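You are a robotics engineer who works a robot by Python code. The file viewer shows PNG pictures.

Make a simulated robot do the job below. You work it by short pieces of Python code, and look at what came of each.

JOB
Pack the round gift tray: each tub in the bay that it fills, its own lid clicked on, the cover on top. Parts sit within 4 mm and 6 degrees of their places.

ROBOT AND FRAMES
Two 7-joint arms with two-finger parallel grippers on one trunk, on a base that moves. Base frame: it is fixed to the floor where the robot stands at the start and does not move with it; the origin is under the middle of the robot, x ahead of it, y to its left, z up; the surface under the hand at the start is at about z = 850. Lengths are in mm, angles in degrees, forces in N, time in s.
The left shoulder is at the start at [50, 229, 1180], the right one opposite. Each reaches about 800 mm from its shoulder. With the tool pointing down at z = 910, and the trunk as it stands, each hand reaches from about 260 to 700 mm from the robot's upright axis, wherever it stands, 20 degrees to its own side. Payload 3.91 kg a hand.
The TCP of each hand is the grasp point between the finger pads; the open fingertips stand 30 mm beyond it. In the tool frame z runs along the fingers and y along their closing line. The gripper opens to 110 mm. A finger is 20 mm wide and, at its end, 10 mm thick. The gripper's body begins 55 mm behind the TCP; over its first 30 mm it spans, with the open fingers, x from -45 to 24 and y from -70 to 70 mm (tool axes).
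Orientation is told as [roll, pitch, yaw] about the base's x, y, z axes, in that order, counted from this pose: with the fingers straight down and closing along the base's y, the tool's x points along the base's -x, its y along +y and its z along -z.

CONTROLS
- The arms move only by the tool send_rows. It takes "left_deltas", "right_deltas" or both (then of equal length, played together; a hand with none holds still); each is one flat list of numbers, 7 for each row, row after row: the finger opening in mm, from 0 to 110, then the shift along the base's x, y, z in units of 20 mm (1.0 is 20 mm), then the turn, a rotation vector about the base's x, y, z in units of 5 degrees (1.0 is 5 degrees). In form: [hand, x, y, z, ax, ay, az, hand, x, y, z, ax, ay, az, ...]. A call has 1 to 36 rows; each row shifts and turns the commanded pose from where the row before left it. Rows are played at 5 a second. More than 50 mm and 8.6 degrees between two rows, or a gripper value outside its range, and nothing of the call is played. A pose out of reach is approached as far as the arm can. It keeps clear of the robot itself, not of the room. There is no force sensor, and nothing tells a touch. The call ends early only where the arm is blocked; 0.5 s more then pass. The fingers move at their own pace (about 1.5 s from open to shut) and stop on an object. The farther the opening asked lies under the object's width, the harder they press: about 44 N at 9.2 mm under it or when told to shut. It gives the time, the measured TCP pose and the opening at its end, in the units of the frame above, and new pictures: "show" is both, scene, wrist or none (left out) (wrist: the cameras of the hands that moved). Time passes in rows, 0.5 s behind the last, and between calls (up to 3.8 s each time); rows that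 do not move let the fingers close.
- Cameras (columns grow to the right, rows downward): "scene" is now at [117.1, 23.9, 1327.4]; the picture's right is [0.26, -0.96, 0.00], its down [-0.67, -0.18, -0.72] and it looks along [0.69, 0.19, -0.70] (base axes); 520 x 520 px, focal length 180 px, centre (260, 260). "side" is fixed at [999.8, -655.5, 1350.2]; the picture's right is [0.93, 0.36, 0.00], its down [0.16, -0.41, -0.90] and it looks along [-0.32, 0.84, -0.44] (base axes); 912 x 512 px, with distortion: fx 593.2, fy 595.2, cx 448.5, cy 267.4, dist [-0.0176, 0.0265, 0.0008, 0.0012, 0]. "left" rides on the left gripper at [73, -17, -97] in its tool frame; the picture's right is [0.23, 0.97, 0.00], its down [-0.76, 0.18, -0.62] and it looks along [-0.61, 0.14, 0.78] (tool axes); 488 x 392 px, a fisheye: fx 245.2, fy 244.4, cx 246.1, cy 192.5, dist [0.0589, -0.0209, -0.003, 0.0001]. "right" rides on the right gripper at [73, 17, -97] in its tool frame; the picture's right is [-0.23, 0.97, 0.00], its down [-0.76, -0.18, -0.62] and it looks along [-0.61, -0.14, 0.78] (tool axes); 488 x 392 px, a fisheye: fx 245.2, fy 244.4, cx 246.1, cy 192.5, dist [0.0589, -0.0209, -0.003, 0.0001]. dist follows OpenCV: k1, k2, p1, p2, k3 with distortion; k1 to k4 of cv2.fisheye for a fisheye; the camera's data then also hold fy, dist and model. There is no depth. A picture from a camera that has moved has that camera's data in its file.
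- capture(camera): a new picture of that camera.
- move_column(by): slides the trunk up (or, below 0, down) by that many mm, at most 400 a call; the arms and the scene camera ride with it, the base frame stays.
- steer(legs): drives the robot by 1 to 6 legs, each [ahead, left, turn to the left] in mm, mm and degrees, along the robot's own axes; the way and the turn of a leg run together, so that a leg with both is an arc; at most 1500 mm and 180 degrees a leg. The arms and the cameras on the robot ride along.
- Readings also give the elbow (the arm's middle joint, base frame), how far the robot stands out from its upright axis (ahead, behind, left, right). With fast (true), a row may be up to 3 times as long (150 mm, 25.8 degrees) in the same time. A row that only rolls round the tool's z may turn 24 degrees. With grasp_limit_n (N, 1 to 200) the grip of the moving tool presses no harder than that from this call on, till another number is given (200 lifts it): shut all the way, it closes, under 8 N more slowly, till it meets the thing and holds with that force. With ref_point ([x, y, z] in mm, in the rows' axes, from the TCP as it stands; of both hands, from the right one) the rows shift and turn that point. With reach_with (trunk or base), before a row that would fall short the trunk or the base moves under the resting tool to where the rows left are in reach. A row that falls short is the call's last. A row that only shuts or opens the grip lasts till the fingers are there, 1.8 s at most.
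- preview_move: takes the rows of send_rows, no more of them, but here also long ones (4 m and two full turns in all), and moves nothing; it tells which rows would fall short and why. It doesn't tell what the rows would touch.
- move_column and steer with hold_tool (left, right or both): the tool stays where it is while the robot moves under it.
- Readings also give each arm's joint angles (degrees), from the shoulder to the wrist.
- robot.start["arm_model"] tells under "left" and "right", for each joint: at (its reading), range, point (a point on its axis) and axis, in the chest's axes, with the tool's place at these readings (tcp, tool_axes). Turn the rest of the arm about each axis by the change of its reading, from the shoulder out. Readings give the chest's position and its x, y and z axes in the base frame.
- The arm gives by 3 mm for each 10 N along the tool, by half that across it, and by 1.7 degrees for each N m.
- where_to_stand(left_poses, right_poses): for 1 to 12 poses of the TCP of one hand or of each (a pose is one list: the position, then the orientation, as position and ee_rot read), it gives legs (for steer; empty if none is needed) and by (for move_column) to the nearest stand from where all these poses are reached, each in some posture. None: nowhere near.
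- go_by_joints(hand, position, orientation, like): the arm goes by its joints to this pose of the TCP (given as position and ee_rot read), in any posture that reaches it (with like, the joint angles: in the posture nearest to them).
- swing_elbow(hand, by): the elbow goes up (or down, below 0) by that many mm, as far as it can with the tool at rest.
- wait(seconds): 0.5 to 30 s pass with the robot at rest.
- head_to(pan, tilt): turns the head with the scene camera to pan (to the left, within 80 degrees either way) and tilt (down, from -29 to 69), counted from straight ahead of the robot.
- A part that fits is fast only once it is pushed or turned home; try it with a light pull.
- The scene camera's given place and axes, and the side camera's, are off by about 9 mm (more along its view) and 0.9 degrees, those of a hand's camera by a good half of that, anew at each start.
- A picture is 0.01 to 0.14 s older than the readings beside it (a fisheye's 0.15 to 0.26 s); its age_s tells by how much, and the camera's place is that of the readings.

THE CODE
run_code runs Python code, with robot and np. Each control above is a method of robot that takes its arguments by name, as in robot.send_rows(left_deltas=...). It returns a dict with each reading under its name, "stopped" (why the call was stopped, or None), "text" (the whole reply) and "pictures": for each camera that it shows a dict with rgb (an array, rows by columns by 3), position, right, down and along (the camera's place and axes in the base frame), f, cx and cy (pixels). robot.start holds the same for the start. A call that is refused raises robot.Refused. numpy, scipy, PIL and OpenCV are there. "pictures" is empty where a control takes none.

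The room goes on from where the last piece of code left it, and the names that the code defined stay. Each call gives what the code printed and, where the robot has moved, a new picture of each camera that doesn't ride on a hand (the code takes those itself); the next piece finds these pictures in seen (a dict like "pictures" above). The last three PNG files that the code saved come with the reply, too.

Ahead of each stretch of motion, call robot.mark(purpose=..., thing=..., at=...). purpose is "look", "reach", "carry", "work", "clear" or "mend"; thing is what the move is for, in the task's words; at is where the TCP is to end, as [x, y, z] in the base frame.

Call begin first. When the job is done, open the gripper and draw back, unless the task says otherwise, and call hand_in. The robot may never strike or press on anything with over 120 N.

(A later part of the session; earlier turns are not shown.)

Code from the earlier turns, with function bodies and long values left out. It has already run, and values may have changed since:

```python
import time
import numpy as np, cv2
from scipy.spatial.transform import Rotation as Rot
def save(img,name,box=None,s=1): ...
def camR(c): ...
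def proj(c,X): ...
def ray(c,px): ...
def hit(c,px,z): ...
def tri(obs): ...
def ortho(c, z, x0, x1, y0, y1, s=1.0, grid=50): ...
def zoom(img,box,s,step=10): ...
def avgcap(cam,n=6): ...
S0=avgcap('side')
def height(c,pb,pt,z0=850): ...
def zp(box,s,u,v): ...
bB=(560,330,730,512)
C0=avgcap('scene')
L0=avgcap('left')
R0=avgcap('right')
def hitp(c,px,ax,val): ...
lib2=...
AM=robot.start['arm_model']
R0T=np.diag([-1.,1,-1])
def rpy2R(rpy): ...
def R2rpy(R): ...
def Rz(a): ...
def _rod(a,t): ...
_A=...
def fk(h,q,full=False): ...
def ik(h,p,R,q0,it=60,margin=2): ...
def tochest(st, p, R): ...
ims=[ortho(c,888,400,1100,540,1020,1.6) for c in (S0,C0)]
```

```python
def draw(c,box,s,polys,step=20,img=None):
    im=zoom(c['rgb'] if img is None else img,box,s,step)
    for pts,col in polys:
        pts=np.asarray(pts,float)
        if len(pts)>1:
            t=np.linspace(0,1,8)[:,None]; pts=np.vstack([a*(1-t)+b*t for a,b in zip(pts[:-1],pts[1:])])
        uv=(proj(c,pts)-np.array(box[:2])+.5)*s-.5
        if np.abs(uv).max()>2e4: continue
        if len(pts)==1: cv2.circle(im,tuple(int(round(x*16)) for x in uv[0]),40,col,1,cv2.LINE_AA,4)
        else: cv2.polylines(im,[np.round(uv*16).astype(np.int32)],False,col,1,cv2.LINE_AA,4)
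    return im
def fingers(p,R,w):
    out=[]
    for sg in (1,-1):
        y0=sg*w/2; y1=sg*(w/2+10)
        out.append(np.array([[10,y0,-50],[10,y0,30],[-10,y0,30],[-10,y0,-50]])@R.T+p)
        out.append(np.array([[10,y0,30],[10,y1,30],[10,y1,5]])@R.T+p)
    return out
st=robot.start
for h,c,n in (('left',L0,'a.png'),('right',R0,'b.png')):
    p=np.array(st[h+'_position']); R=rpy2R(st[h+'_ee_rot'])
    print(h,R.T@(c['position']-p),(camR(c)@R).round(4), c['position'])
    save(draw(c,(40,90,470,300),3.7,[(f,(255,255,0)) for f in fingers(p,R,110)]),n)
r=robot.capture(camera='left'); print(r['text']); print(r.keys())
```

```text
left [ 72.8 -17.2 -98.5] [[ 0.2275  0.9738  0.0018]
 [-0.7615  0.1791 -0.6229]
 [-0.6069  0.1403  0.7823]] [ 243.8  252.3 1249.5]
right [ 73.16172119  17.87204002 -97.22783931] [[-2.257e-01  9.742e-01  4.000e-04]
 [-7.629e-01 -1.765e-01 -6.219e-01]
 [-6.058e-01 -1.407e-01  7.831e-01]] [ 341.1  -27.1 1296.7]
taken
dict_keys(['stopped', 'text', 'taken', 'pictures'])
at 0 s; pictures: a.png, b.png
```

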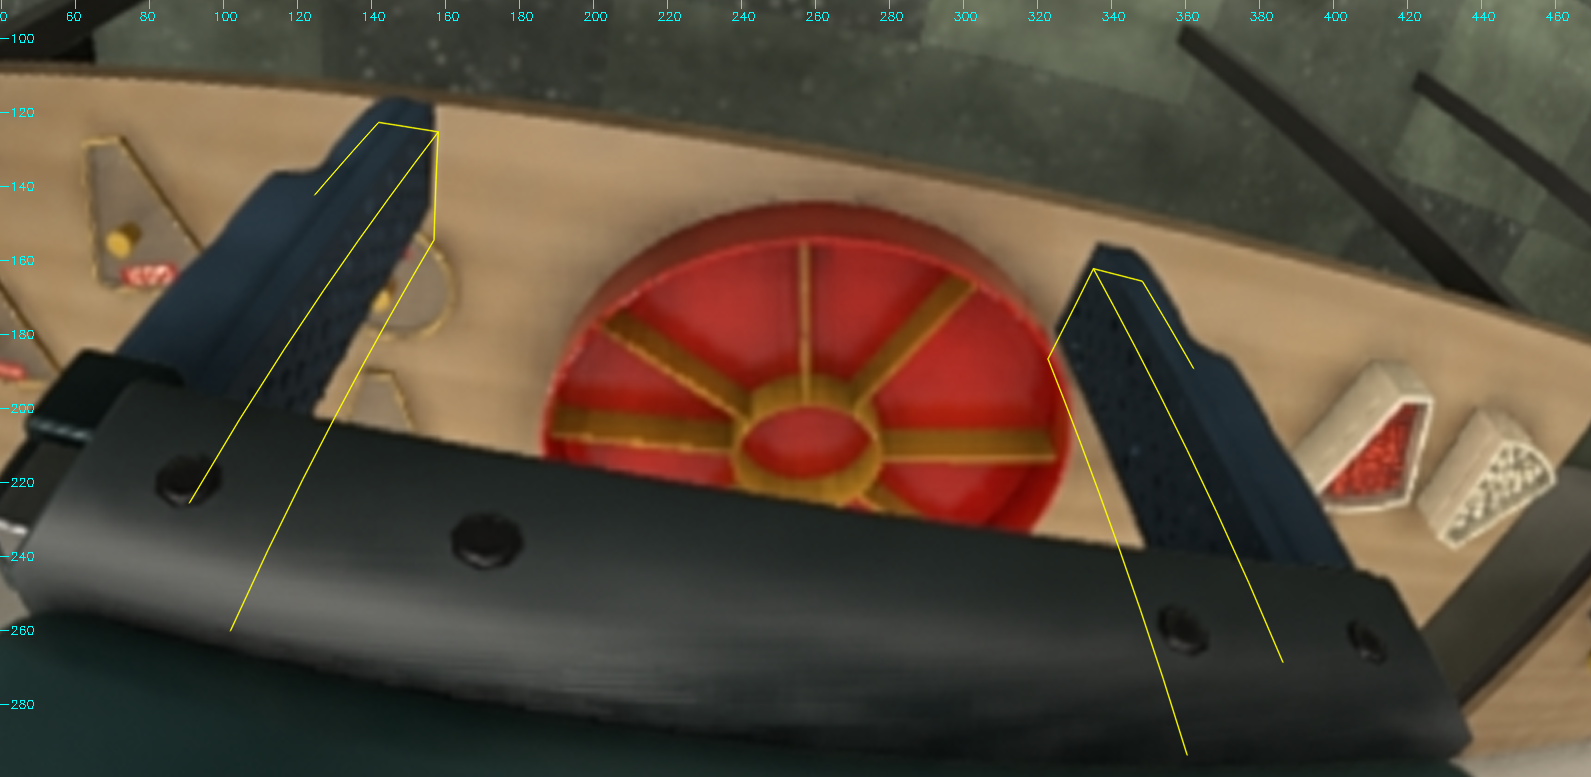

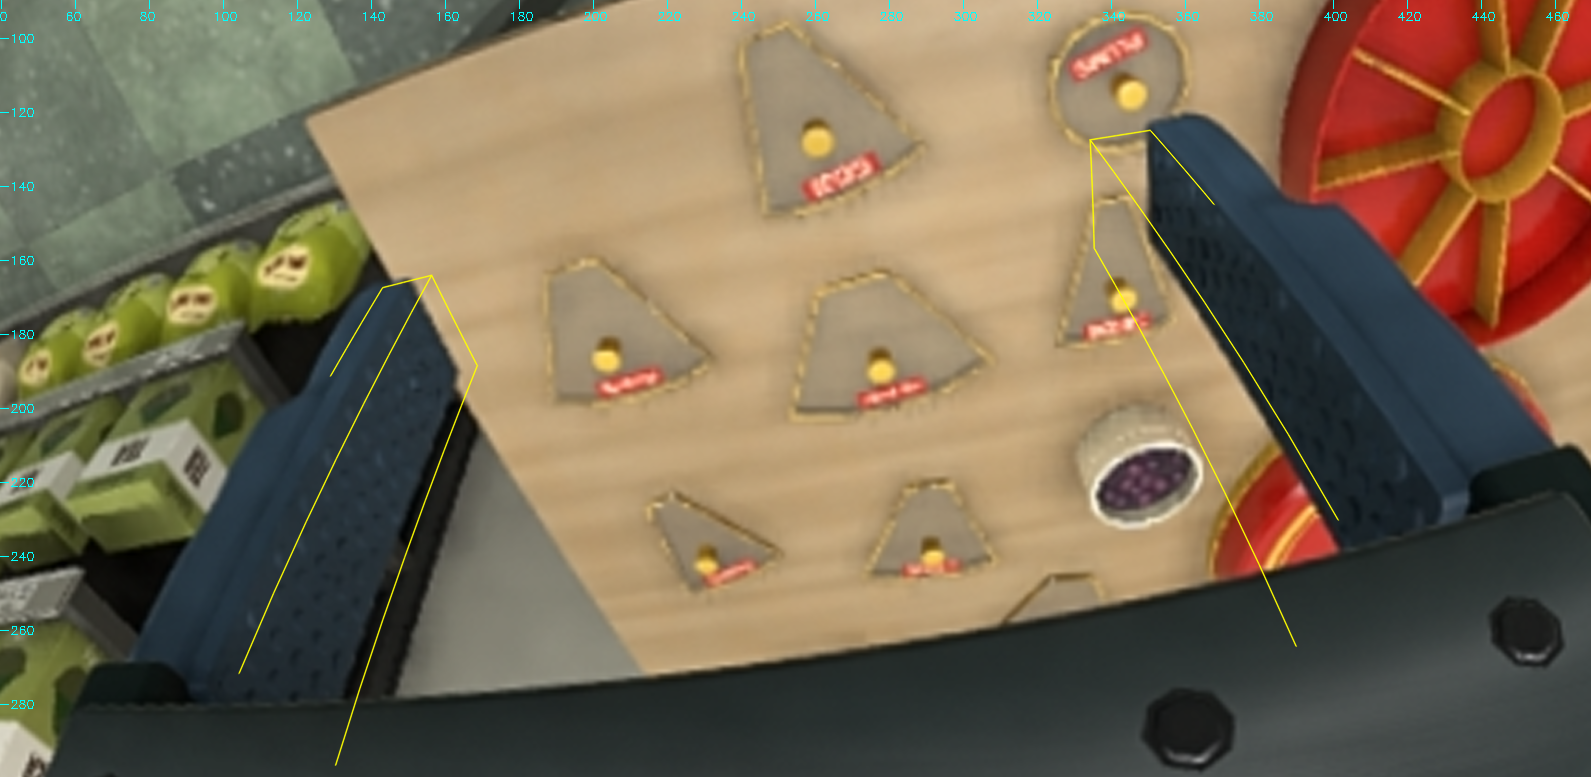

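```python
lib3=r'''
import pickle
ST={}
LOG=[]
def upd(r):
    for k,v in r.items():
        if k not in('pictures','text'): ST[k]=v
    LOG.append({k:v for k,v in r.items() if k not in('pictures',)})
    return r
def brief(r):
    print('t',r.get('clock'),'stopped',r.get('stopped'),'base',r.get('robot x, y, heading'),'chest',r.get('chest position'))
    for h in('left','right'):
        if h+'_position' in r: print(' ',h,r[h+'_position'],r[h+'_ee_rot'],'w',r[h+'_width'],'q',r.get(h+'_joint angles'),'elb',r.get(h+'_elbow'))
def arc_leg(cur,goal):
    th=np.radians(goal[2]-cur[2]); d=Rz(-cur[2])[:2,:2]@(np.array(goal[:2],float)-cur[:2])
    if abs(th)>1e-6:
        V=np.array([[np.sin(th),-(1-np.cos(th))],[1-np.cos(th),np.sin(th)]])/th; d=np.linalg.solve(V,d)
    return [float(d[0]),float(d[1]),float(np.degrees(th))]
VIEWS={}
def snap(cam,name,n=4):
    c=avgcap(cam,n); c['cam']=cam; c['name']=name
    c['st']={k:ST[k] for k in ST if k.startswith(cam) or k.startswith('robot') or k.startswith('chest')}
    VIEWS[name]=c
    pickle.dump(c,open('v_'+name+'.pkl','wb'))
    return c
'''
open('lib3.py','w').write(lib3); exec(lib3)
upd({k:v for k,v in robot.start.items() if k!='arm_model'})
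for cam,nm in (('side','S0'),('scene','C0'),('left','L0'),('right','R0')): snap(cam,nm)
leg=arc_leg(np.array([0,0,0.]),[160,450,-10]); print(leg)
robot.mark(purpose='reach',thing='tubs left of the tray',at=[519,660,1151])
r=upd(robot.steer(legs=[leg])); brief(r); print(r['text'])
for cam,nm in (('side','S1'),('scene','C1'),('left','L1'),('right','R1')): print(nm,snap(cam,nm)['position'])
save(VIEWS['L1']['rgb'],'a.png',None,3); save(VIEWS['R1']['rgb'],'b.png',None,3)
```

```text
[120.32372891680363, 462.8197383222314, -10.0]
t 4.6 stopped None base [158.9, 442.1, -9.8] chest [159.6, 444.7, 1180.4]
  left [518.7, 656.6, 1153.0] [0.0, 0.1, -9.6] w 110.0 q [-16.0, 120.9, 39.7, 125.3, -54.1, 88.3, -130.2] elb [349.8, 909.4, 1338.5]
  right [560.2, 331.3, 1199.4] [0.1, 0.0, -9.7] w 109.9 q [115.5, 20.3, -84.2, 90.3, -65.4, 103.8, -105.8] elb [416.1, 77.8, 1310.1]
clock: 4.6
left_position: [518.7, 656.6, 1153.0]
left_ee_rot: [0.0, 0.1, -9.6]
left_width: 110.0
left_joint angles: [-16.0, 120.9, 39.7, 125.3, -54.1, 88.3, -130.2]
left_elbow: [349.8, 909.4, 1338.5]
right_position: [560.2, 331.3, 1199.4]
right_ee_rot: [0.1, 0.0, -9.7]
right_width: 109.9
right_joint angles: [115.5, 20.3, -84.2, 90.3, -65.4, 103.8, -105.8]
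right_elbow: [416.1, 77.8, 1310.1]
trunk travel left (down, up): [-400.0, 103.0]
robot x, y, heading: [158.9, 442.1, -9.8]
stands out: [459.0, 295.0, 561.0, 379.0]
chest position: [159.6, 444.7, 1180.4]
chest axes: [[0.9857, -0.1686, 0.0], [0.1686, 0.9857, 0.0003], [-0.0001, -0.0003, 1.0]]
head pan, tilt: [15.2, 44.4]
S1 [ 999.8 -655.5 1350.2]
C1 [ 278.3  448.6 1327.4]
L1 [ 442.8  652.5 1249.6]
R1 [ 491.6  362.1 1297.2]
at 5 s; pictures: scene, side, a.png, b.png
```

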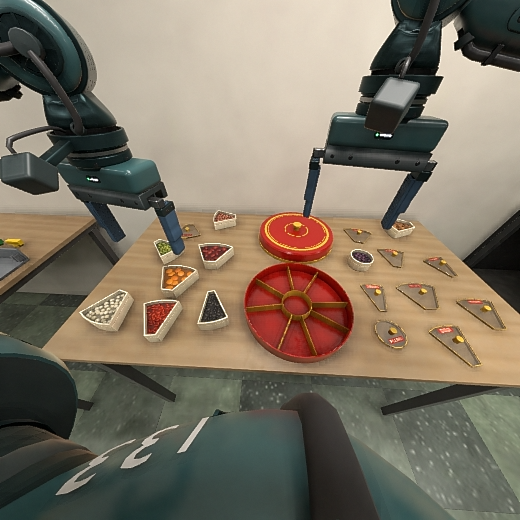

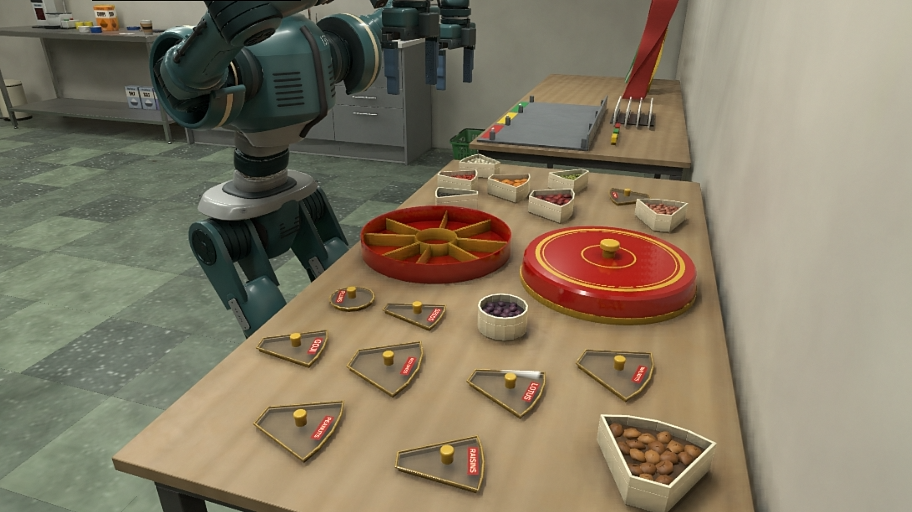

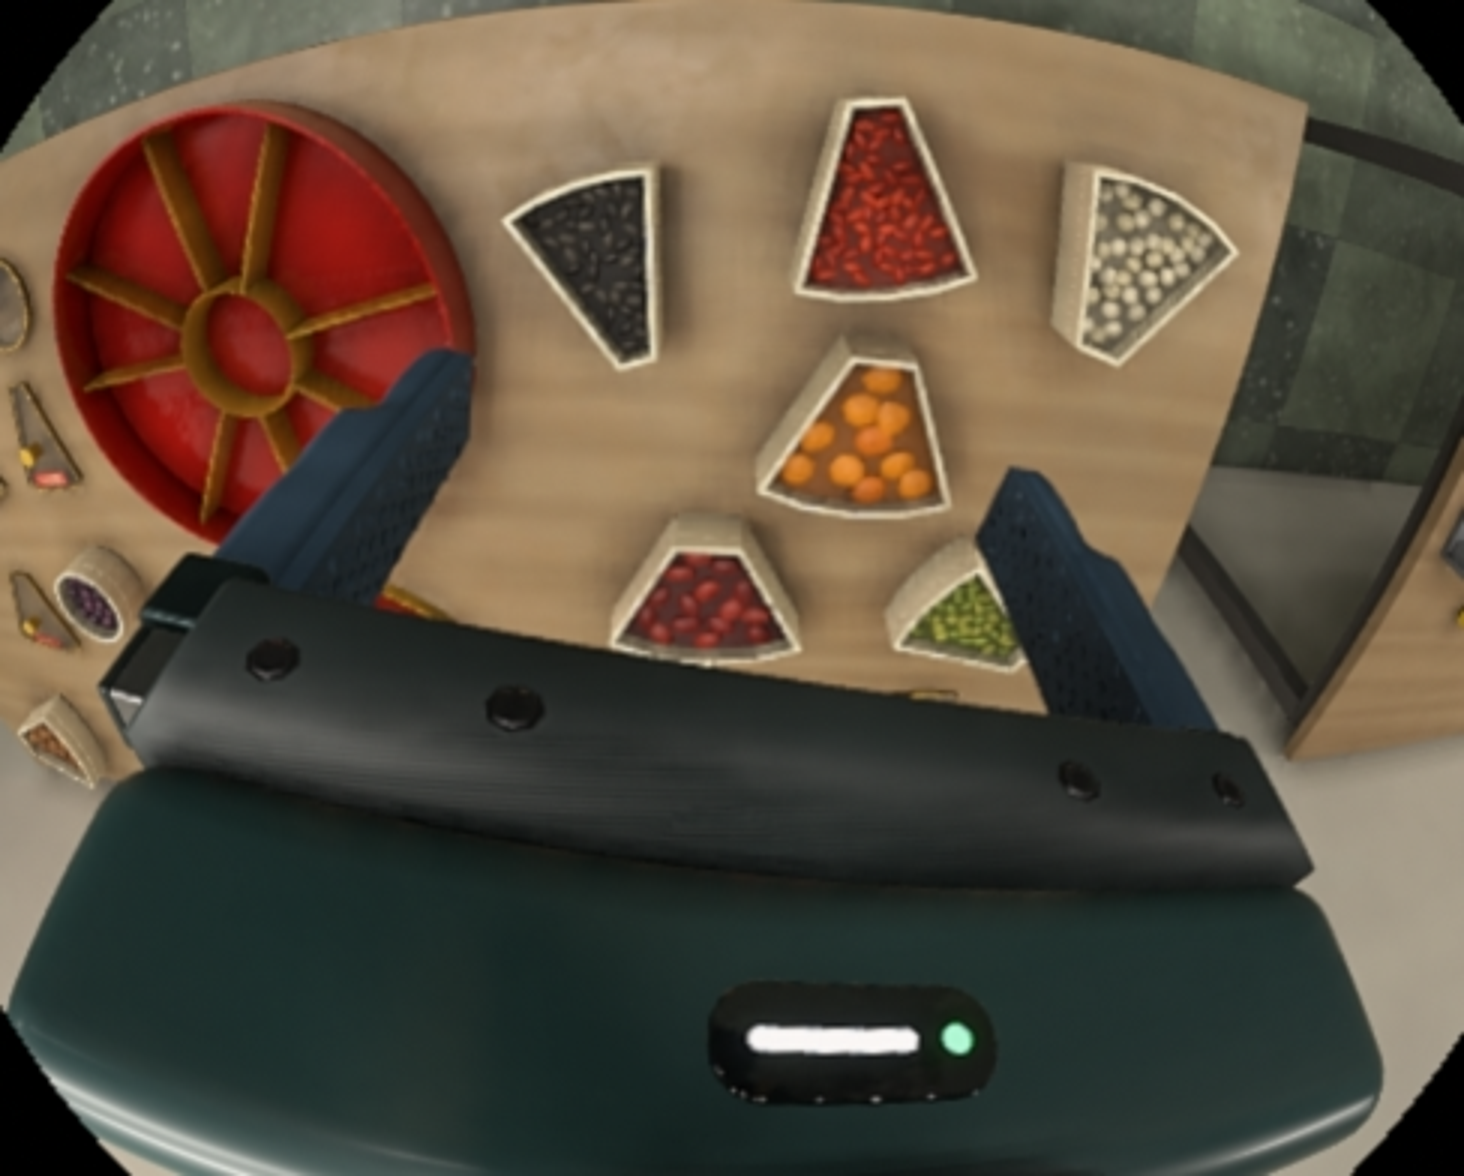

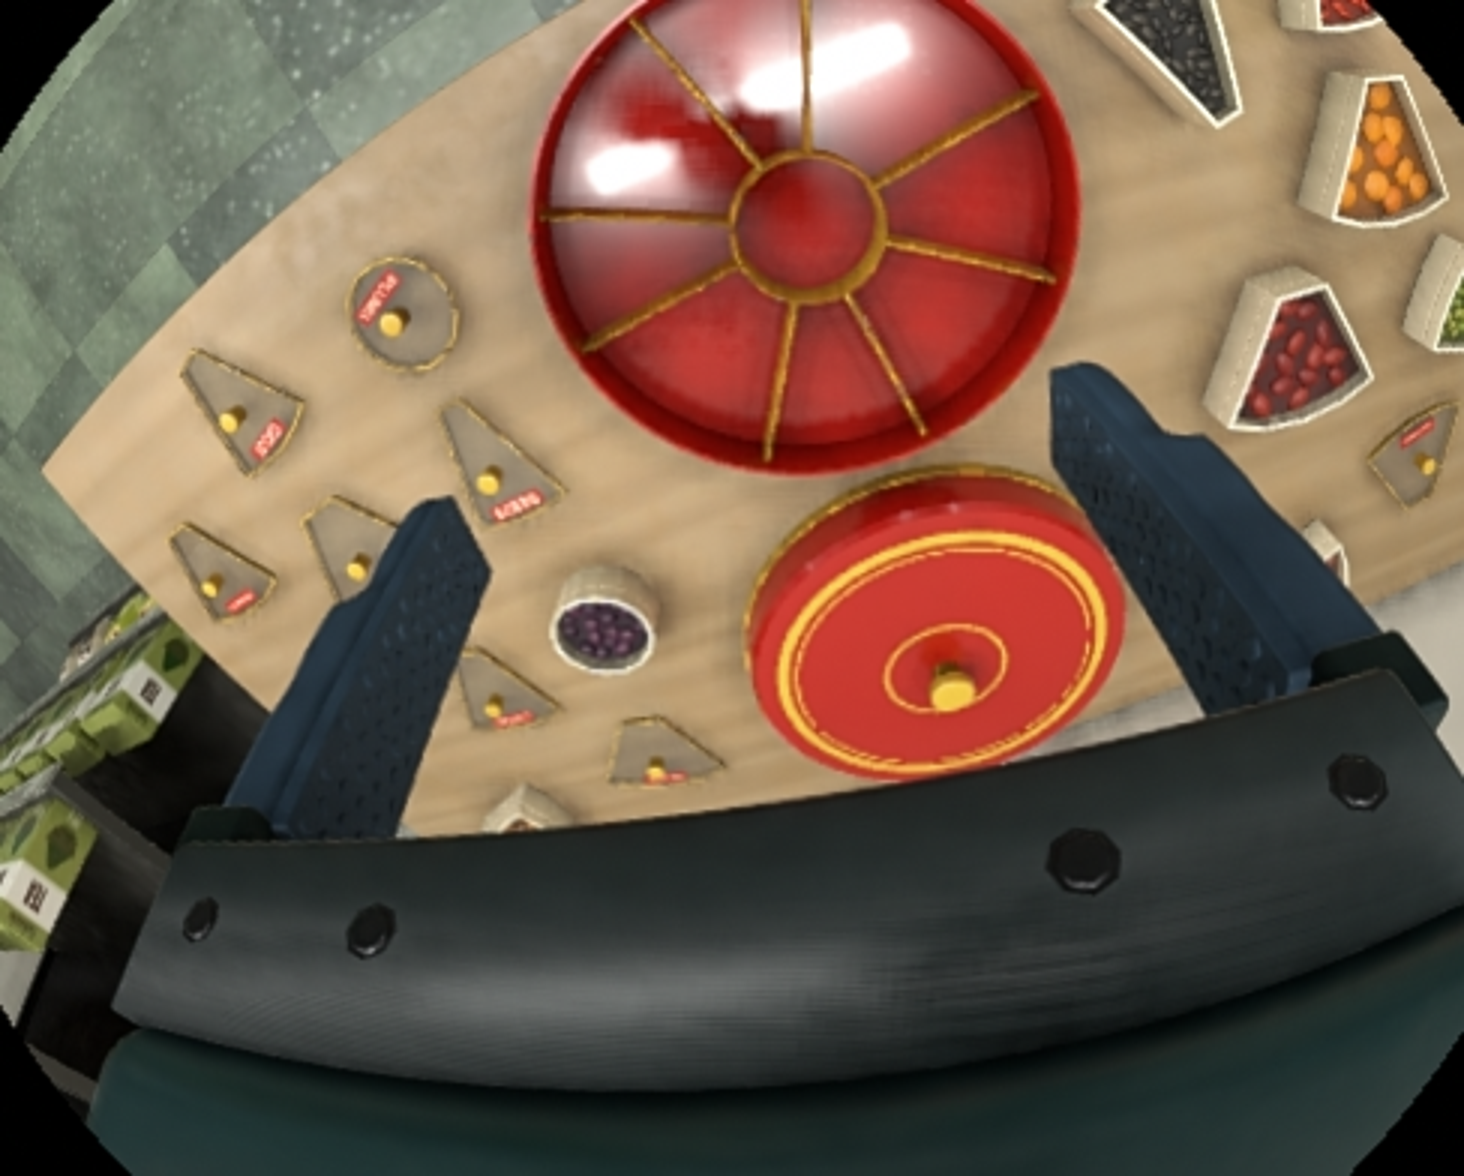

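```python
lib4=r'''
from scipy.special import erf
from scipy.ndimage import map_coordinates
PAR={}; PRI={}; FIX=set(); OBS={}
def par(n,v,s=None,mean=None,force=False):
    if n not in PAR or force:
        PAR[n]=float(v); PRI[n]=(float(v if mean is None else mean),s if s else 1e3)
class Track(dict):
    def __init__(s,d): s.d=d; s.used=set()
    def __getitem__(s,k): s.used.add(k); return s.d[k]
MOUNT={'left':(np.array([73.,-17,-97]),np.array([[0.2274,0.9738,0],[-0.7616,0.1779,-0.6233],[-0.607,0.1417,0.782]])),
       'right':(np.array([73.,17,-97]),np.array([[-0.2274,0.9738,0],[-0.7616,-0.1779,-0.6233],[-0.607,-0.1417,0.782]]))}
for _h in MOUNT:
    _u,_s,_v=np.linalg.svd(MOUNT[_h][1]); MOUNT[_h]=(MOUNT[_h][0],_u@_v)
def toolpose(c):
    t,M=MOUNT[c['cam']]; R=camR(c).T@M
    return np.array(c['position'])-R@t,R
def rv(v):
    v=np.radians(np.asarray(v,float)); t=np.linalg.norm(v)
    return np.eye(3) if t<1e-12 else _rod(v/t,t)
def addview(n,st=0.3,sr=0.03):
    for a in 'xyz': par(f'v.{n}.t{a}',0,st); par(f'v.{n}.r{a}',0,sr)
def cam(n,p=None,noise=True):
    p=PAR if p is None else p; c=VIEWS[n]; k=c['cam']
    if '_R' not in c: c['_R']=camR(c)
    R=c['_R']; d={q:c[q] for q in ('f','fy','cx','cy','dist','model','rgb') if q in c}
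    pos=np.array(c['position'])+R.T@np.array([p[f'm.{k}.t{a}'] for a in 'xyz'])
    R=rv([p[f'm.{k}.r{a}'] for a in 'xyz'])@R
    s=1+p[f'm.{k}.f']/100; d['fy']=d.get('fy',d['f'])*s; d['f']=d['f']*s
    if noise and k!='side':
        pos=pos+np.array([p[f'v.{n}.t{a}'] for a in 'xyz']); R=R@rv([p[f'v.{n}.r{a}'] for a in 'xyz']).T
    d.update(position=pos,right=R[0],down=R[1],along=R[2]); return d
for k,(st,sz,sr) in dict(side=(7,12,.9),scene=(7,12,.9),left=(4,8,.6),right=(4,8,.6)).items():
    for a in 'xyz': par(f'm.{k}.t{a}',0,sz if a=='z' else st); par(f'm.{k}.r{a}',0,sr)
    par(f'm.{k}.f',0,0.001)
def addobs(key,view,fn,px,nrm=None,sig=0.5,tool=False):
    OBS[key]=dict(view=view,fn=fn,px=np.asarray(px,float),nrm=nrm,sig=sig,tool=tool)
def resid(o,p):
    X=o['fn'](p)
    if o['tool']:
        t,R=toolpose(VIEWS[o['view']]); X=X@R.T+t
    d=proj(cam(o['view'],p,not o['tool']),X)-o['px']
    return (d.ravel() if o['nrm'] is None else (d*o['nrm']).sum(1))/o['sig']
def solve(keys=None,free=None,it=6,verbose=False,cut=2.0):
    keys=list(OBS) if keys is None else keys
    deps={}
    for k in keys:
        t=Track(PAR); resid(OBS[k],t); deps[k]=[n for n in t.used if n not in FIX and (free is None or free(n))]
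    names=sorted(set(sum(deps.values(),[]))); ix={n:i for i,n in enumerate(names)}; N=len(names)
    for _ in range(it):
        H=np.zeros((N,N)); g=np.zeros(N)
        for k in keys:
            if not deps[k]: continue
            o=OBS[k]; r=resid(o,PAR); J=np.zeros((len(r),len(deps[k])))
            for j,n in enumerate(deps[k]):
                v=PAR[n]; PAR[n]=v+1e-3; J[:,j]=(resid(o,PAR)-r)/1e-3; PAR[n]=v
            w=o.get('w',1.0)/(1+(r/cut)**2); ii=[ix[n] for n in deps[k]]
            H[np.ix_(ii,ii)]+=J.T@(J*w[:,None]); g[ii]+=J.T@(w*r)
        for n in names:
            m,s=PRI[n]; H[ix[n],ix[n]]+=1/s**2; g[ix[n]]+=(PAR[n]-m)/s**2
        d=-np.linalg.solve(H,g)
        for n in names: PAR[n]+=d[ix[n]]
        if np.abs(d).max()<0.01: break
    sd=np.sqrt(np.diag(np.linalg.inv(H))); SD.update({n:sd[ix[n]] for n in names})
SD={}
def show(pre):
    print('  '.join(f'{n[len(pre):] if n!=pre else n}={PAR[n]:.2f}({SD.get(n,0):.2f})' for n in sorted(PAR) if n.startswith(pre)))
def rms(f=lambda k:True):
    print('  '.join(f"{k}:{np.sqrt(np.mean(np.minimum((resid(o,PAR)*o['sig'])**2,9))):.2f}/{len(o['px'])}" for k,o in OBS.items() if f(k)))
def sector(L,wi,th,Ro=145.,n=4):
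    h=np.radians(th)/2; c=np.array([L/2-Ro,0]); a=np.array([-L/2,wi]); d=np.array([np.cos(h),np.sin(h)])
    b=(a-c)@d; s=-b+np.sqrt(b*b-((a-c)@(a-c)-Ro**2)); e=a+s*d-c; al=np.arctan2(e[1],e[0])
    an=np.linspace(-al,al,n+1)
    return np.vstack([[-L/2,-wi],c+Ro*np.c_[np.cos(an),np.sin(an)],[-L/2,wi]])   # counter-clockwise
def inset(V,d):
    E=np.roll(V,-1,0)-V; E/=np.linalg.norm(E,axis=1)[:,None]; Nn=np.c_[-E[:,1],E[:,0]]; Np=np.roll(Nn,1,0)
    return V+d*(Nn+Np)/(1+(Nn*Np).sum(1))[:,None]
def place(V,x,y,a,z):
    return np.c_[V,np.zeros(len(V))]@Rz(a).T+[x,y,z]
'''
open('lib4.py','w').write(lib4); exec(lib4)
for n in VIEWS: addview(n)
par('zt',850,15); par('hdiv',29.5,2); par('htub',38.5,2); par('hlid',8,2); par('hknob',22,2); par('hwall',38,2)
par('tray.x',585); par('tray.y',370); par('tray.rhub',43); par('tray.rwall',148)
for i,a in enumerate([8.4,59.7,103.3,159.2,196,242.3,275.2,328.7]): par(f'tray.a{i}',a)
TUB0=dict(seeds=(540,613,193.6,33),goji=(491,746,10,39.5),lotus=(513,892,166,43.5),apricots=(625,753,-2,51.4),dates=(756,668,0,56),raisins=(772,857,240,37),peanuts=(1004,681,94,46),walnuts=(1033,-123,90,53.5))
for n,(x,y,a,th) in TUB0.items():
    par(f'T.{n}.x',x);par(f'T.{n}.y',y);par(f'T.{n}.a',a);par(f'S.{n}.th',th,5);par(f'S.{n}.L',101,3);par(f'S.{n}.wi',46*np.tan(np.radians(th/2))-3,3)
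def tubV(n,p): return sector(p[f'S.{n}.L'],p[f'S.{n}.wi'],p[f'S.{n}.th'])
def tubX(n,p,inst='T',d=0): return place(inset(tubV(n,p),d),p[f'{inst}.{n}.x'],p[f'{inst}.{n}.y'],p[f'{inst}.{n}.a'],p['zt']+p['htub'])
def p3(l): return (np.array(l,float)+.5)/3-.5
def auto_corners(view,n,px):
    px=np.array(px,float); uv=proj(cam(view),tubX(n,PAR))[[0,1,5,6]]
    from scipy.optimize import linear_sum_assignment as lsa
    D=np.linalg.norm((px-px.mean(0))[:,None]-(uv-uv.mean(0))[None],axis=2) if len(px)==4 else np.linalg.norm(px[:,None]-uv[None],axis=2)
    i,j=lsa(D); idx=np.array([0,1,5,6])[j]
    addobs(f'pt.{view}.{n}',view,lambda p,n=n,idx=idx:tubX(n,p)[idx],px[i],sig=1.0)
for n,l in dict(seeds=[(503,221),(657,164),(622,368),(656,359)],goji=[(845,99),(907,98),(796,293),(976,277)],lotus=[(1094,167),(1238,251),(1079,347),(1118,365)],apricots=[(853,361),(917,364),(758,493),(949,508)],dates=[(677,549),(744,551),(612,647),(801,651)]).items(): auto_corners('L1',n,p3(l))
auto_corners('R1','apricots',p3([(1365,78),(1402,76),(1334,219),(1447,199)]))
auto_corners('R1','dates',p3([(1281,300),(1325,283),(1235,428),(1372,376)]))
def o2px(c,z,x1,y1,s,l): return proj(c,[[x1-v/s,y1-u/s,z] for u,v in l])
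for n,l in dict(seeds=[(612,828),(660,814),(622,990),(740,947)],goji=[(355,920),(505,889),(432,1053),(478,1048)],apricots=[(328,697),(528,701),(388,838),(460,837)],dates=[(455,499),(676,494),(527,631),(607,629)],raisins=[(178,488),(212,469),(360,507),(281,621)],peanuts=[(468,71),(626,121),(630,172),(490,247)],lotus=[(212,858),(258,868),(110,992),(276,1026)]).items():
    auto_corners('S0',n,o2px(S0,888,1100,1020,1.6,l))
auto_corners('S0','walnuts',[zp(bB,7,*q) for q in [(284,591),(1099,793),(772,1108),(494,1026)]])
auto_corners('L0','lotus',o2px(L0,888,800,1020,2,[(310,470),(375,491),(203,630),(403,682)]))
auto_corners('C0','lotus',o2px(C0,888,1100,1020,1.6,[(925-768,848),(980-768,860),(824-768,977),(1000-768,1020)]))
def divX(p,ids,rr):
    return np.array([[p['tray.x']+r*np.cos(np.radians(p[f'tray.a{i}'])),p['tray.y']+r*np.sin(np.radians(p[f'tray.a{i}'])),p['zt']+p['hdiv']] for i,r in zip(ids,[p['tray.rhub'] if q==0 else p['tray.rwall']-1.5 for q in rr])])
def adddiv(view,ids,rr,px): addobs(f'pt.{view}.tray',view,lambda p:divX(p,ids,rr),px,sig=1.0)
f=lambda c,l:o2px(c,879.5,750,545,2.3,l)
adddiv('S0',[0,1,2,3,0,2,3,4,5],[1,1,1,1,0,0,0,0,0],f(S0,[(370,58),(130,208),(80,459),(292,697),(405,278),(315,390),(385,472),(446,474),(515,428)]))
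adddiv('R0',[0,1,3,0,2,3,4,5],[1,1,1,0,0,0,0,0],f(R0,[(344,40),(98,204),(276,692),(386,277),(296,402),(360,472),(425,474),(486,426)]))
adddiv('L0',[2,3,2,3,4,5],[1,1,0,0,0,0],f(L0,[(117,464),(326,688),(343,411),(400,480),(466,480),(530,431)]))
adddiv('C0',[0,1,3,0,2,3,5],[1,1,1,0,0,0,0],f(C0,[(339,66),(90,216),(278,702),(383,301),(291,425),(353,490),(490,453)]))
adddiv('R1',[0,1,2,5,6,7,4,0,1,2,3,4,5,6,7],[1]*7+[0]*8,p3([(924,435),(1054,280),(1036,94),(543,215),(585,351),(767,460),(632,20),(848,293),(882,243),(873,186),(807,151),(761,169),(733,218),(741,265),(794,301)]))
adddiv('L1',[4,3,2,7,6,5],[1]*6,p3([(150,138),(277,127),(437,291),(205,521),(88,388),(72,274)]))
solve(it=15,cut=20); solve(it=10); rms()
for q in ('m.left.','m.right.','m.side.','m.scene.','zt','h','tray.','T.','S.'): show(q)
```

```text
pt.L1.seeds:0.42/4  pt.L1.goji:0.34/4  pt.L1.lotus:0.29/4  pt.L1.apricots:0.44/4  pt.L1.dates:0.41/4  pt.R1.apricots:0.41/4  pt.R1.dates:0.62/4  pt.S0.seeds:0.50/4  pt.S0.goji:0.46/4  pt.S0.apricots:0.50/4  pt.S0.dates:0.47/4  pt.S0.raisins:0.58/4  pt.S0.peanuts:0.22/4  pt.S0.lotus:0.34/4  pt.S0.walnuts:0.19/4  pt.L0.lotus:0.39/4  pt.C0.lotus:0.21/4  pt.S0.tray:0.93/9  pt.R0.tray:0.38/8  pt.L0.tray:0.76/6  pt.C0.tray:0.57/7  pt.R1.tray:0.65/15  pt.L1.tray:0.85/6
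f=-0.00(0.00)  rx=-0.35(0.31)  ry=-0.23(0.20)  rz=-0.16(0.15)  tx=3.36(3.05)  ty=3.52(3.17)  tz=-6.38(4.61)
f=0.00(0.00)  rx=-0.17(0.36)  ry=0.23(0.25)  rz=-0.13(0.19)  tx=-3.00(2.95)  ty=-3.73(3.08)  tz=9.67(4.76)
f=-0.00(0.00)  rx=0.17(0.20)  ry=0.11(0.21)  rz=0.14(0.24)  tx=1.76(5.02)  ty=0.62(4.78)  tz=-12.54(6.77)
f=0.00(0.00)  rx=-0.04(0.49)  ry=-1.04(0.43)  rz=0.64(0.30)  tx=2.77(4.56)  ty=-1.96(5.66)  tz=0.03(8.23)
zt=848.62(4.17)
div=27.92(1.52)  knob=22.00(0.00)  lid=8.00(0.00)  tub=40.06(1.52)  wall=38.00(0.00)
a0=8.93(0.64)  a1=59.23(0.56)  a2=102.93(0.45)  a3=158.56(0.58)  a4=195.11(0.58)  a5=241.80(0.59)  a6=275.43(0.62)  a7=328.96(0.63)  rhub=43.27(0.50)  rwall=147.48(0.76)  x=584.47(3.58)  y=360.18(2.91)
apricots.a=-1.82(0.65)  apricots.x=629.78(3.82)  apricots.y=741.72(3.20)  dates.a=1.05(0.68)  dates.x=759.02(3.76)  dates.y=655.93(3.01)  goji.a=10.79(0.72)  goji.x=494.89(3.97)  goji.y=730.20(3.25)  lotus.a=166.62(0.71)  lotus.x=512.17(4.13)  lotus.y=876.35(3.79)  peanuts.a=95.27(1.30)  peanuts.x=1007.13(4.09)  peanuts.y=671.89(6.94)  raisins.a=235.61(2.37)  raisins.x=774.87(4.33)  raisins.y=845.52(6.68)  seeds.a=198.92(0.77)  seeds.x=540.68(3.80)  seeds.y=596.79(3.05)  walnuts.a=89.06(0.59)  walnuts.x=1039.56(4.38)  walnuts.y=-122.66(4.33)
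apricots.L=100.08(1.27)  apricots.th=49.52(1.58)  apricots.wi=17.85(0.92)  dates.L=99.49(1.41)  dates.th=55.67(1.69)  dates.wi=20.58(0.97)  goji.L=100.86(1.34)  goji.th=38.29(1.57)  goji.wi=14.45(0.92)  lotus.L=101.27(1.28)  lotus.th=44.05(1.71)  lotus.wi=14.73(1.10)  peanuts.L=101.54(2.70)  peanuts.th=46.64(2.34)  peanuts.wi=16.19(1.27)  raisins.L=101.15(2.58)  raisins.th=38.64(3.32)  raisins.wi=9.59(1.92)  seeds.L=101.50(1.31)  seeds.th=35.35(1.61)  seeds.wi=10.04(1.05)  walnuts.L=101.55(1.62)  walnuts.th=54.02(1.26)  walnuts.wi=19.70(0.68)
at 5 s; pictures: none, as the robot has not moved
```

```python
lib5=r'''
def lin(c):
    if '_lin' not in c: c['_lin']=(c['rgb'].astype(np.float32)/255)**GAMMA*255
    return c['_lin']
GAMMA=1.0
BLUR=dict(left=0.75,right=0.65,side=0.6,scene=0.55)
def profiles(view,uv,nrm,ts,al=1.0):
    img=lin(VIEWS[view]); tan=np.c_[-nrm[:,1],nrm[:,0]]
    Pp=uv[:,None,None]+nrm[:,None,None]*ts[None,:,None,None]+tan[:,None,None]*np.array([-al,0,al])[None,None,:,None]
    Pp=Pp.astype(np.float32).reshape(len(uv),-1,2)
    out=cv2.remap(img,Pp[...,0],Pp[...,1],cv2.INTER_LINEAR)
    return out.reshape(len(uv),len(ts),3,3).mean(2)
def Phi(x): return .5*(1+erf(x/np.sqrt(2)))
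def frame(view,X,T,tool=False):
    c=cam(view,None,not tool); uv=proj(c,X); t=proj(c,X+0.5*T)-uv; ln=np.linalg.norm(t,axis=1); t/=np.maximum(ln,1e-9)[:,None]
    H,W=c['rgb'].shape[:2]; ok=(uv[:,0]>6)&(uv[:,0]<W-7)&(uv[:,1]>6)&(uv[:,1]<H-7)
    return c,uv,np.c_[t[:,1],-t[:,0]],ok
def ridge(key,view,fn,tanfn,width,kind,search=2.5,sig=0.35,keep=None,minw=0.6):
    X=fn(PAR); T=tanfn(PAR); c,uv,nrm,ok=frame(view,X,T)
    if keep is not None: ok&=keep
    Nw=np.cross(T,[0,0,1.]); wpx=np.abs(((proj(c,X+Nw*width/2)-proj(c,X-Nw*width/2))*nrm).sum(1)); ok&=wpx>minw
    sg=BLUR[VIEWS[view]['cam']]; res=[]; idx=[]
    if ok.sum()==0: OBS.pop(key,None); return 0
    half=search+wpx[ok].max()/2+3; ts=np.arange(-half,half+.01,0.25); PR=profiles(view,np.clip(uv,-50,2000),nrm,ts)
    for i in np.where(ok)[0]:
        w=wpx[i]; hw=w/2+1.8; k=int(hw/0.25); tt=np.arange(-k,k+1)*0.25
        a=Phi((tt+w/2)/sg); b=Phi((tt-w/2)/sg); A=np.c_[1-a,a-b,b]; Ai=np.linalg.pinv(A)
        cen=np.where(np.abs(ts)<=search+1e-6)[0]; Wd=np.stack([PR[i,j-k:j+k+1] for j in cen])
        co=np.einsum('kn,snc->skc',Ai,Wd); er=((Wd-np.einsum('nk,skc->snc',A,co))**2).sum((1,2))
        B=np.c_[np.ones_like(tt),tt]; e0=((Wd-np.einsum('nm,smc->snc',B@np.linalg.pinv(B),Wd))**2).sum((1,2))
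        if kind=='white': v=co.mean(2); good=(v[:,1]>np.maximum(v[:,0],v[:,2])+8)&(v[:,1]>130)&(co[:,1,2]>0.6*co[:,1,0])
        elif kind=='div': v=co[:,:,1]; good=(v[:,1]>np.maximum(v[:,0],v[:,2])+6)&(co[:,1,0]>110)&(co[:,1,2]<0.62*co[:,1,0])&(co[:,1,1]>0.5*co[:,1,0])
        elif kind=='gold': v=co[:,:,0]-co[:,:,2]; good=(v[:,1]>np.maximum(v[:,0],v[:,2])+12)&(co[:,1,0]>100)&(co[:,1,1]>0.55*co[:,1,0])
        elif kind=='red': v=co[:,:,0]; good=(v[:,1]>np.minimum(v[:,0],v[:,2])+8)&(co[:,1,1]<0.55*co[:,1,0])&(co[:,1,0]>110)
        sc=np.where(good,er/(e0+300),9); j=sc.argmin()
        if sc[j]>0.45 or j==0 or j==len(cen)-1: continue
        while 0<j<len(cen)-1 and min(er[j-1],er[j+1])<er[j]: j+=-1 if er[j-1]<er[j+1] else 1
        if j==0 or j==len(cen)-1 or not good[j]: continue
        d=0.5*(er[j-1]-er[j+1])/max(er[j-1]-2*er[j]+er[j+1],1e-9)
        res.append(uv[i]+nrm[i]*(ts[cen[j]]+0.25*d)); idx.append(i)
    if len(idx)<4: OBS.pop(key,None); return 0
    idx=np.array(idx); addobs(key,view,lambda p:fn(p)[idx],res,nrm[idx],sig)
    OBS[key]['w']=min(1,30/len(idx))**0.5
    return len(idx)
def stepedge(key,view,fn,tanfn,chan,search=3,sig=0.35,tool=False,thr=12,keep=None,sign=None):
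    X=fn(PAR); T=tanfn(PAR)
    if tool: t,R=toolpose(VIEWS[view]); X=X@R.T+t; T=T@R.T
    c,uv,nrm,ok=frame(view,X,T,tool)
    if keep is not None: ok&=keep
    ts=np.arange(-search-1.5,search+1.51,0.25); PR=profiles(view,np.clip(uv,-50,2000),nrm,ts)@np.array(chan,float)
    G=(PR[:,6:]-PR[:,:-6])/1.5; tg=ts[3:-3]; res=[]; idx=[]
    G=np.abs(G) if sign is None else G*np.broadcast_to(sign,len(X))[:,None]
    for i in np.where(ok)[0]:
        g=G[i]; j=g.argmax()
        if g[j]<thr or abs(tg[j])>search: continue
        a=j;b=j
        while a>0 and g[a-1]>0.6*g[j]: a-=1
        while b<len(g)-1 and g[b+1]>0.6*g[j]: b+=1
        w=g[a:b+1]-0.6*g[j]; res.append(uv[i]+nrm[i]*(tg[a:b+1]@w/w.sum())); idx.append(i)
    if len(idx)<4: OBS.pop(key,None); return 0
    idx=np.array(idx); addobs(key,view,lambda p:fn(p)[idx],res,nrm[idx],sig,tool); OBS[key]['w']=min(1,30/len(idx))**0.5
    return len(idx)
def polysamp(Vfn,step=4.,end=3.):
    V=Vfn(PAR); I=[];Tt=[]
    for i in range(len(V)):
        l=np.linalg.norm(V[(i+1)%len(V)]-V[i]); n=max(1,int((l-2*end)/step)+1)
        for s in (np.linspace(end,l-end,n) if n>1 else [l/2]): I.append(i);Tt.append(s/l)
    I=np.array(I);Tt=np.array(Tt)[:,None];J=(I+1)%len(V)
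    def fn(p): V=Vfn(p); return V[I]*(1-Tt)+V[J]*Tt
    def tf(p): V=Vfn(p); E=V[J]-V[I]; return E/np.linalg.norm(E,axis=1)[:,None]
    return fn,tf
def showobs(view,box,s,f=lambda k:True,polys=()):
    im=draw(cam(view),box,s,polys,step=20)
    for k,o in OBS.items():
        if o['view']==view and f(k):
            r=np.abs(resid(o,PAR)*o['sig'])
            if o['nrm'] is None: continue
            for q,e in zip(o['px'],r):
                u=(q-np.array(box[:2])+.5)*s-.5; cv2.circle(im,(int(u[0]*16),int(u[1]*16)),24,(0,255,0) if e<0.6 else (255,0,255),-1,cv2.LINE_AA,4)
    return im
def closed(V): return np.vstack([V,V[:1]])
'''
open('lib5.py','w').write(lib5); exec(lib5)
TW=2.5
def obs_tub(view,n,inst='T',search=2.5):
    fn,tf=polysamp(lambda p:tubX(n,p,inst,TW/2)); return ridge(f'{view}.{inst}.{n}',view,fn,tf,TW,'white',search)
_ri=np.repeat(np.arange(8),16); _rr=np.tile(np.linspace(52,140,16),8); _ha=np.radians(np.arange(0,360,7.5))
def trayfn(inst='tray'):
    def fn(p):
        a=np.radians([p[f'tray.a{i}'] for i in range(8)])[_ri]
        if inst!='tray': a=a+np.radians(p[inst+'.da'])
        xy=np.vstack([np.c_[_rr*np.cos(a),_rr*np.sin(a)],p['tray.rhub']*np.c_[np.cos(_ha),np.sin(_ha)]])
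        return np.c_[xy+[p[inst+'.x'],p[inst+'.y']],np.full(len(xy),p['zt']+p['hdiv'])]
    def tf(p):
        a=np.radians([p[f'tray.a{i}'] for i in range(8)])[_ri]
        return np.c_[np.r_[np.cos(a),-np.sin(_ha)],np.r_[np.sin(a),np.cos(_ha)],np.zeros(len(a)+len(_ha))]
    return fn,tf
def obs_tray(view,search=2.0,inst='tray'):
    fn,tf=trayfn(inst); return ridge(f'{view}.tray',view,fn,tf,2.0,'div',search)
for it in range(2):
    for v in ('L1','R1','L0','R0','S0'):
        print(v,obs_tray(v),[obs_tub(v,n) for n in TUB0 if not(v=='R0')])
    solve()
rms(lambda k:not k.startswith('pt'))
for q in ('m.left.','m.right.','m.side.','zt','h','tray.','T.','S.'): show(q)
save(showobs('L1',(10,20,430,240),3.8),'a.png'); save(showobs('R1',(100,0,488,220),4),'b.png'); save(showobs('S0',(350,145,700,290),4.5),'c.png')
```

```text
L1 152 [67, 72, 74, 78, 78, 53, 0, 22]
R1 143 [38, 11, 0, 77, 81, 8, 12, 0]
L0 117 [0, 61, 28, 0, 0, 0, 0, 0]
R0 136 []
S0 59 [20, 25, 5, 26, 37, 14, 46, 82]
L1 151 [64, 71, 74, 78, 76, 50, 0, 20]
R1 146 [38, 12, 0, 76, 81, 8, 12, 0]
L0 119 [0, 60, 28, 0, 0, 0, 0, 0]
R0 134 []
S0 59 [18, 25, 5, 26, 37, 23, 46, 80]
L1.tray:0.14/151  L1.T.seeds:0.11/64  L1.T.goji:0.09/71  L1.T.lotus:0.11/74  L1.T.apricots:0.13/78  L1.T.dates:0.21/76  L1.T.raisins:0.20/50  L1.T.walnuts:0.17/20  R1.tray:0.23/146  R1.T.seeds:0.05/38  R1.T.goji:0.11/12  R1.T.apricots:0.06/76  R1.T.dates:0.09/81  R1.T.raisins:0.09/8  R1.T.peanuts:0.13/12  L0.tray:0.25/119  L0.T.goji:0.14/60  L0.T.lotus:0.14/28  R0.tray:0.12/134  S0.tray:0.18/59  S0.T.seeds:0.16/18  S0.T.goji:0.19/25  S0.T.lotus:0.23/5  S0.T.apricots:0.10/26  S0.T.dates:0.09/37  S0.T.raisins:0.10/23  S0.T.peanuts:0.08/46  S0.T.walnuts:0.09/80
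f=-0.00(0.00)  rx=-0.27(0.09)  ry=-0.43(0.07)  rz=-0.44(0.08)  tx=1.35(2.80)  ty=5.56(2.71)  tz=-5.90(4.27)
f=-0.00(0.00)  rx=0.01(0.10)  ry=0.14(0.09)  rz=-0.40(0.09)  tx=-3.07(2.63)  ty=-5.07(2.58)  tz=8.89(4.20)
f=0.00(0.00)  rx=-0.02(0.05)  ry=-0.31(0.09)  rz=0.10(0.07)  tx=-7.43(2.73)  ty=1.14(3.53)  tz=-2.37(3.02)
zt=851.90(3.73)
div=27.34(1.42)  knob=22.00(0.00)  lid=8.00(0.00)  tub=40.70(1.42)  wall=38.00(0.00)
a0=9.05(0.17)  a1=59.01(0.15)  a2=102.44(0.12)  a3=158.82(0.15)  a4=195.43(0.13)  a5=242.24(0.13)  a6=275.24(0.13)  a7=328.87(0.15)  rhub=41.50(0.11)  rwall=146.47(0.56)  x=584.68(3.18)  y=361.05(2.50)
apricots.a=-1.98(0.19)  apricots.x=630.57(3.39)  apricots.y=741.03(2.75)  dates.a=0.37(0.20)  dates.x=759.14(3.21)  dates.y=653.83(2.59)  goji.a=10.42(0.18)  goji.x=497.27(3.52)  goji.y=730.17(2.84)  lotus.a=166.15(0.22)  lotus.x=514.99(3.62)  lotus.y=875.69(2.99)  peanuts.a=95.10(0.37)  peanuts.x=1004.19(3.07)  peanuts.y=668.58(2.72)  raisins.a=238.22(0.47)  raisins.x=773.45(3.38)  raisins.y=844.50(2.80)  seeds.a=198.81(0.18)  seeds.x=543.17(3.38)  seeds.y=596.18(2.68)  walnuts.a=88.73(0.17)  walnuts.x=1031.27(2.67)  walnuts.y=-123.97(2.17)
apricots.L=99.98(0.29)  apricots.th=50.04(0.41)  apricots.wi=17.81(0.23)  dates.L=99.69(0.31)  dates.th=57.00(0.46)  dates.wi=20.61(0.26)  goji.L=99.97(0.31)  goji.th=40.05(0.36)  goji.wi=13.23(0.20)  lotus.L=100.18(0.34)  lotus.th=43.59(0.50)  lotus.wi=15.12(0.29)  peanuts.L=101.36(2.06)  peanuts.th=46.67(0.74)  peanuts.wi=15.85(0.88)  raisins.L=100.01(0.92)  raisins.th=38.65(1.00)  raisins.wi=10.27(0.72)  seeds.L=99.79(0.32)  seeds.th=33.14(0.33)  seeds.wi=10.15(0.17)  walnuts.L=99.90(0.37)  walnuts.th=53.42(0.31)  walnuts.wi=19.38(0.20)
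at 5 s; pictures: a.png, b.png, c.png
```

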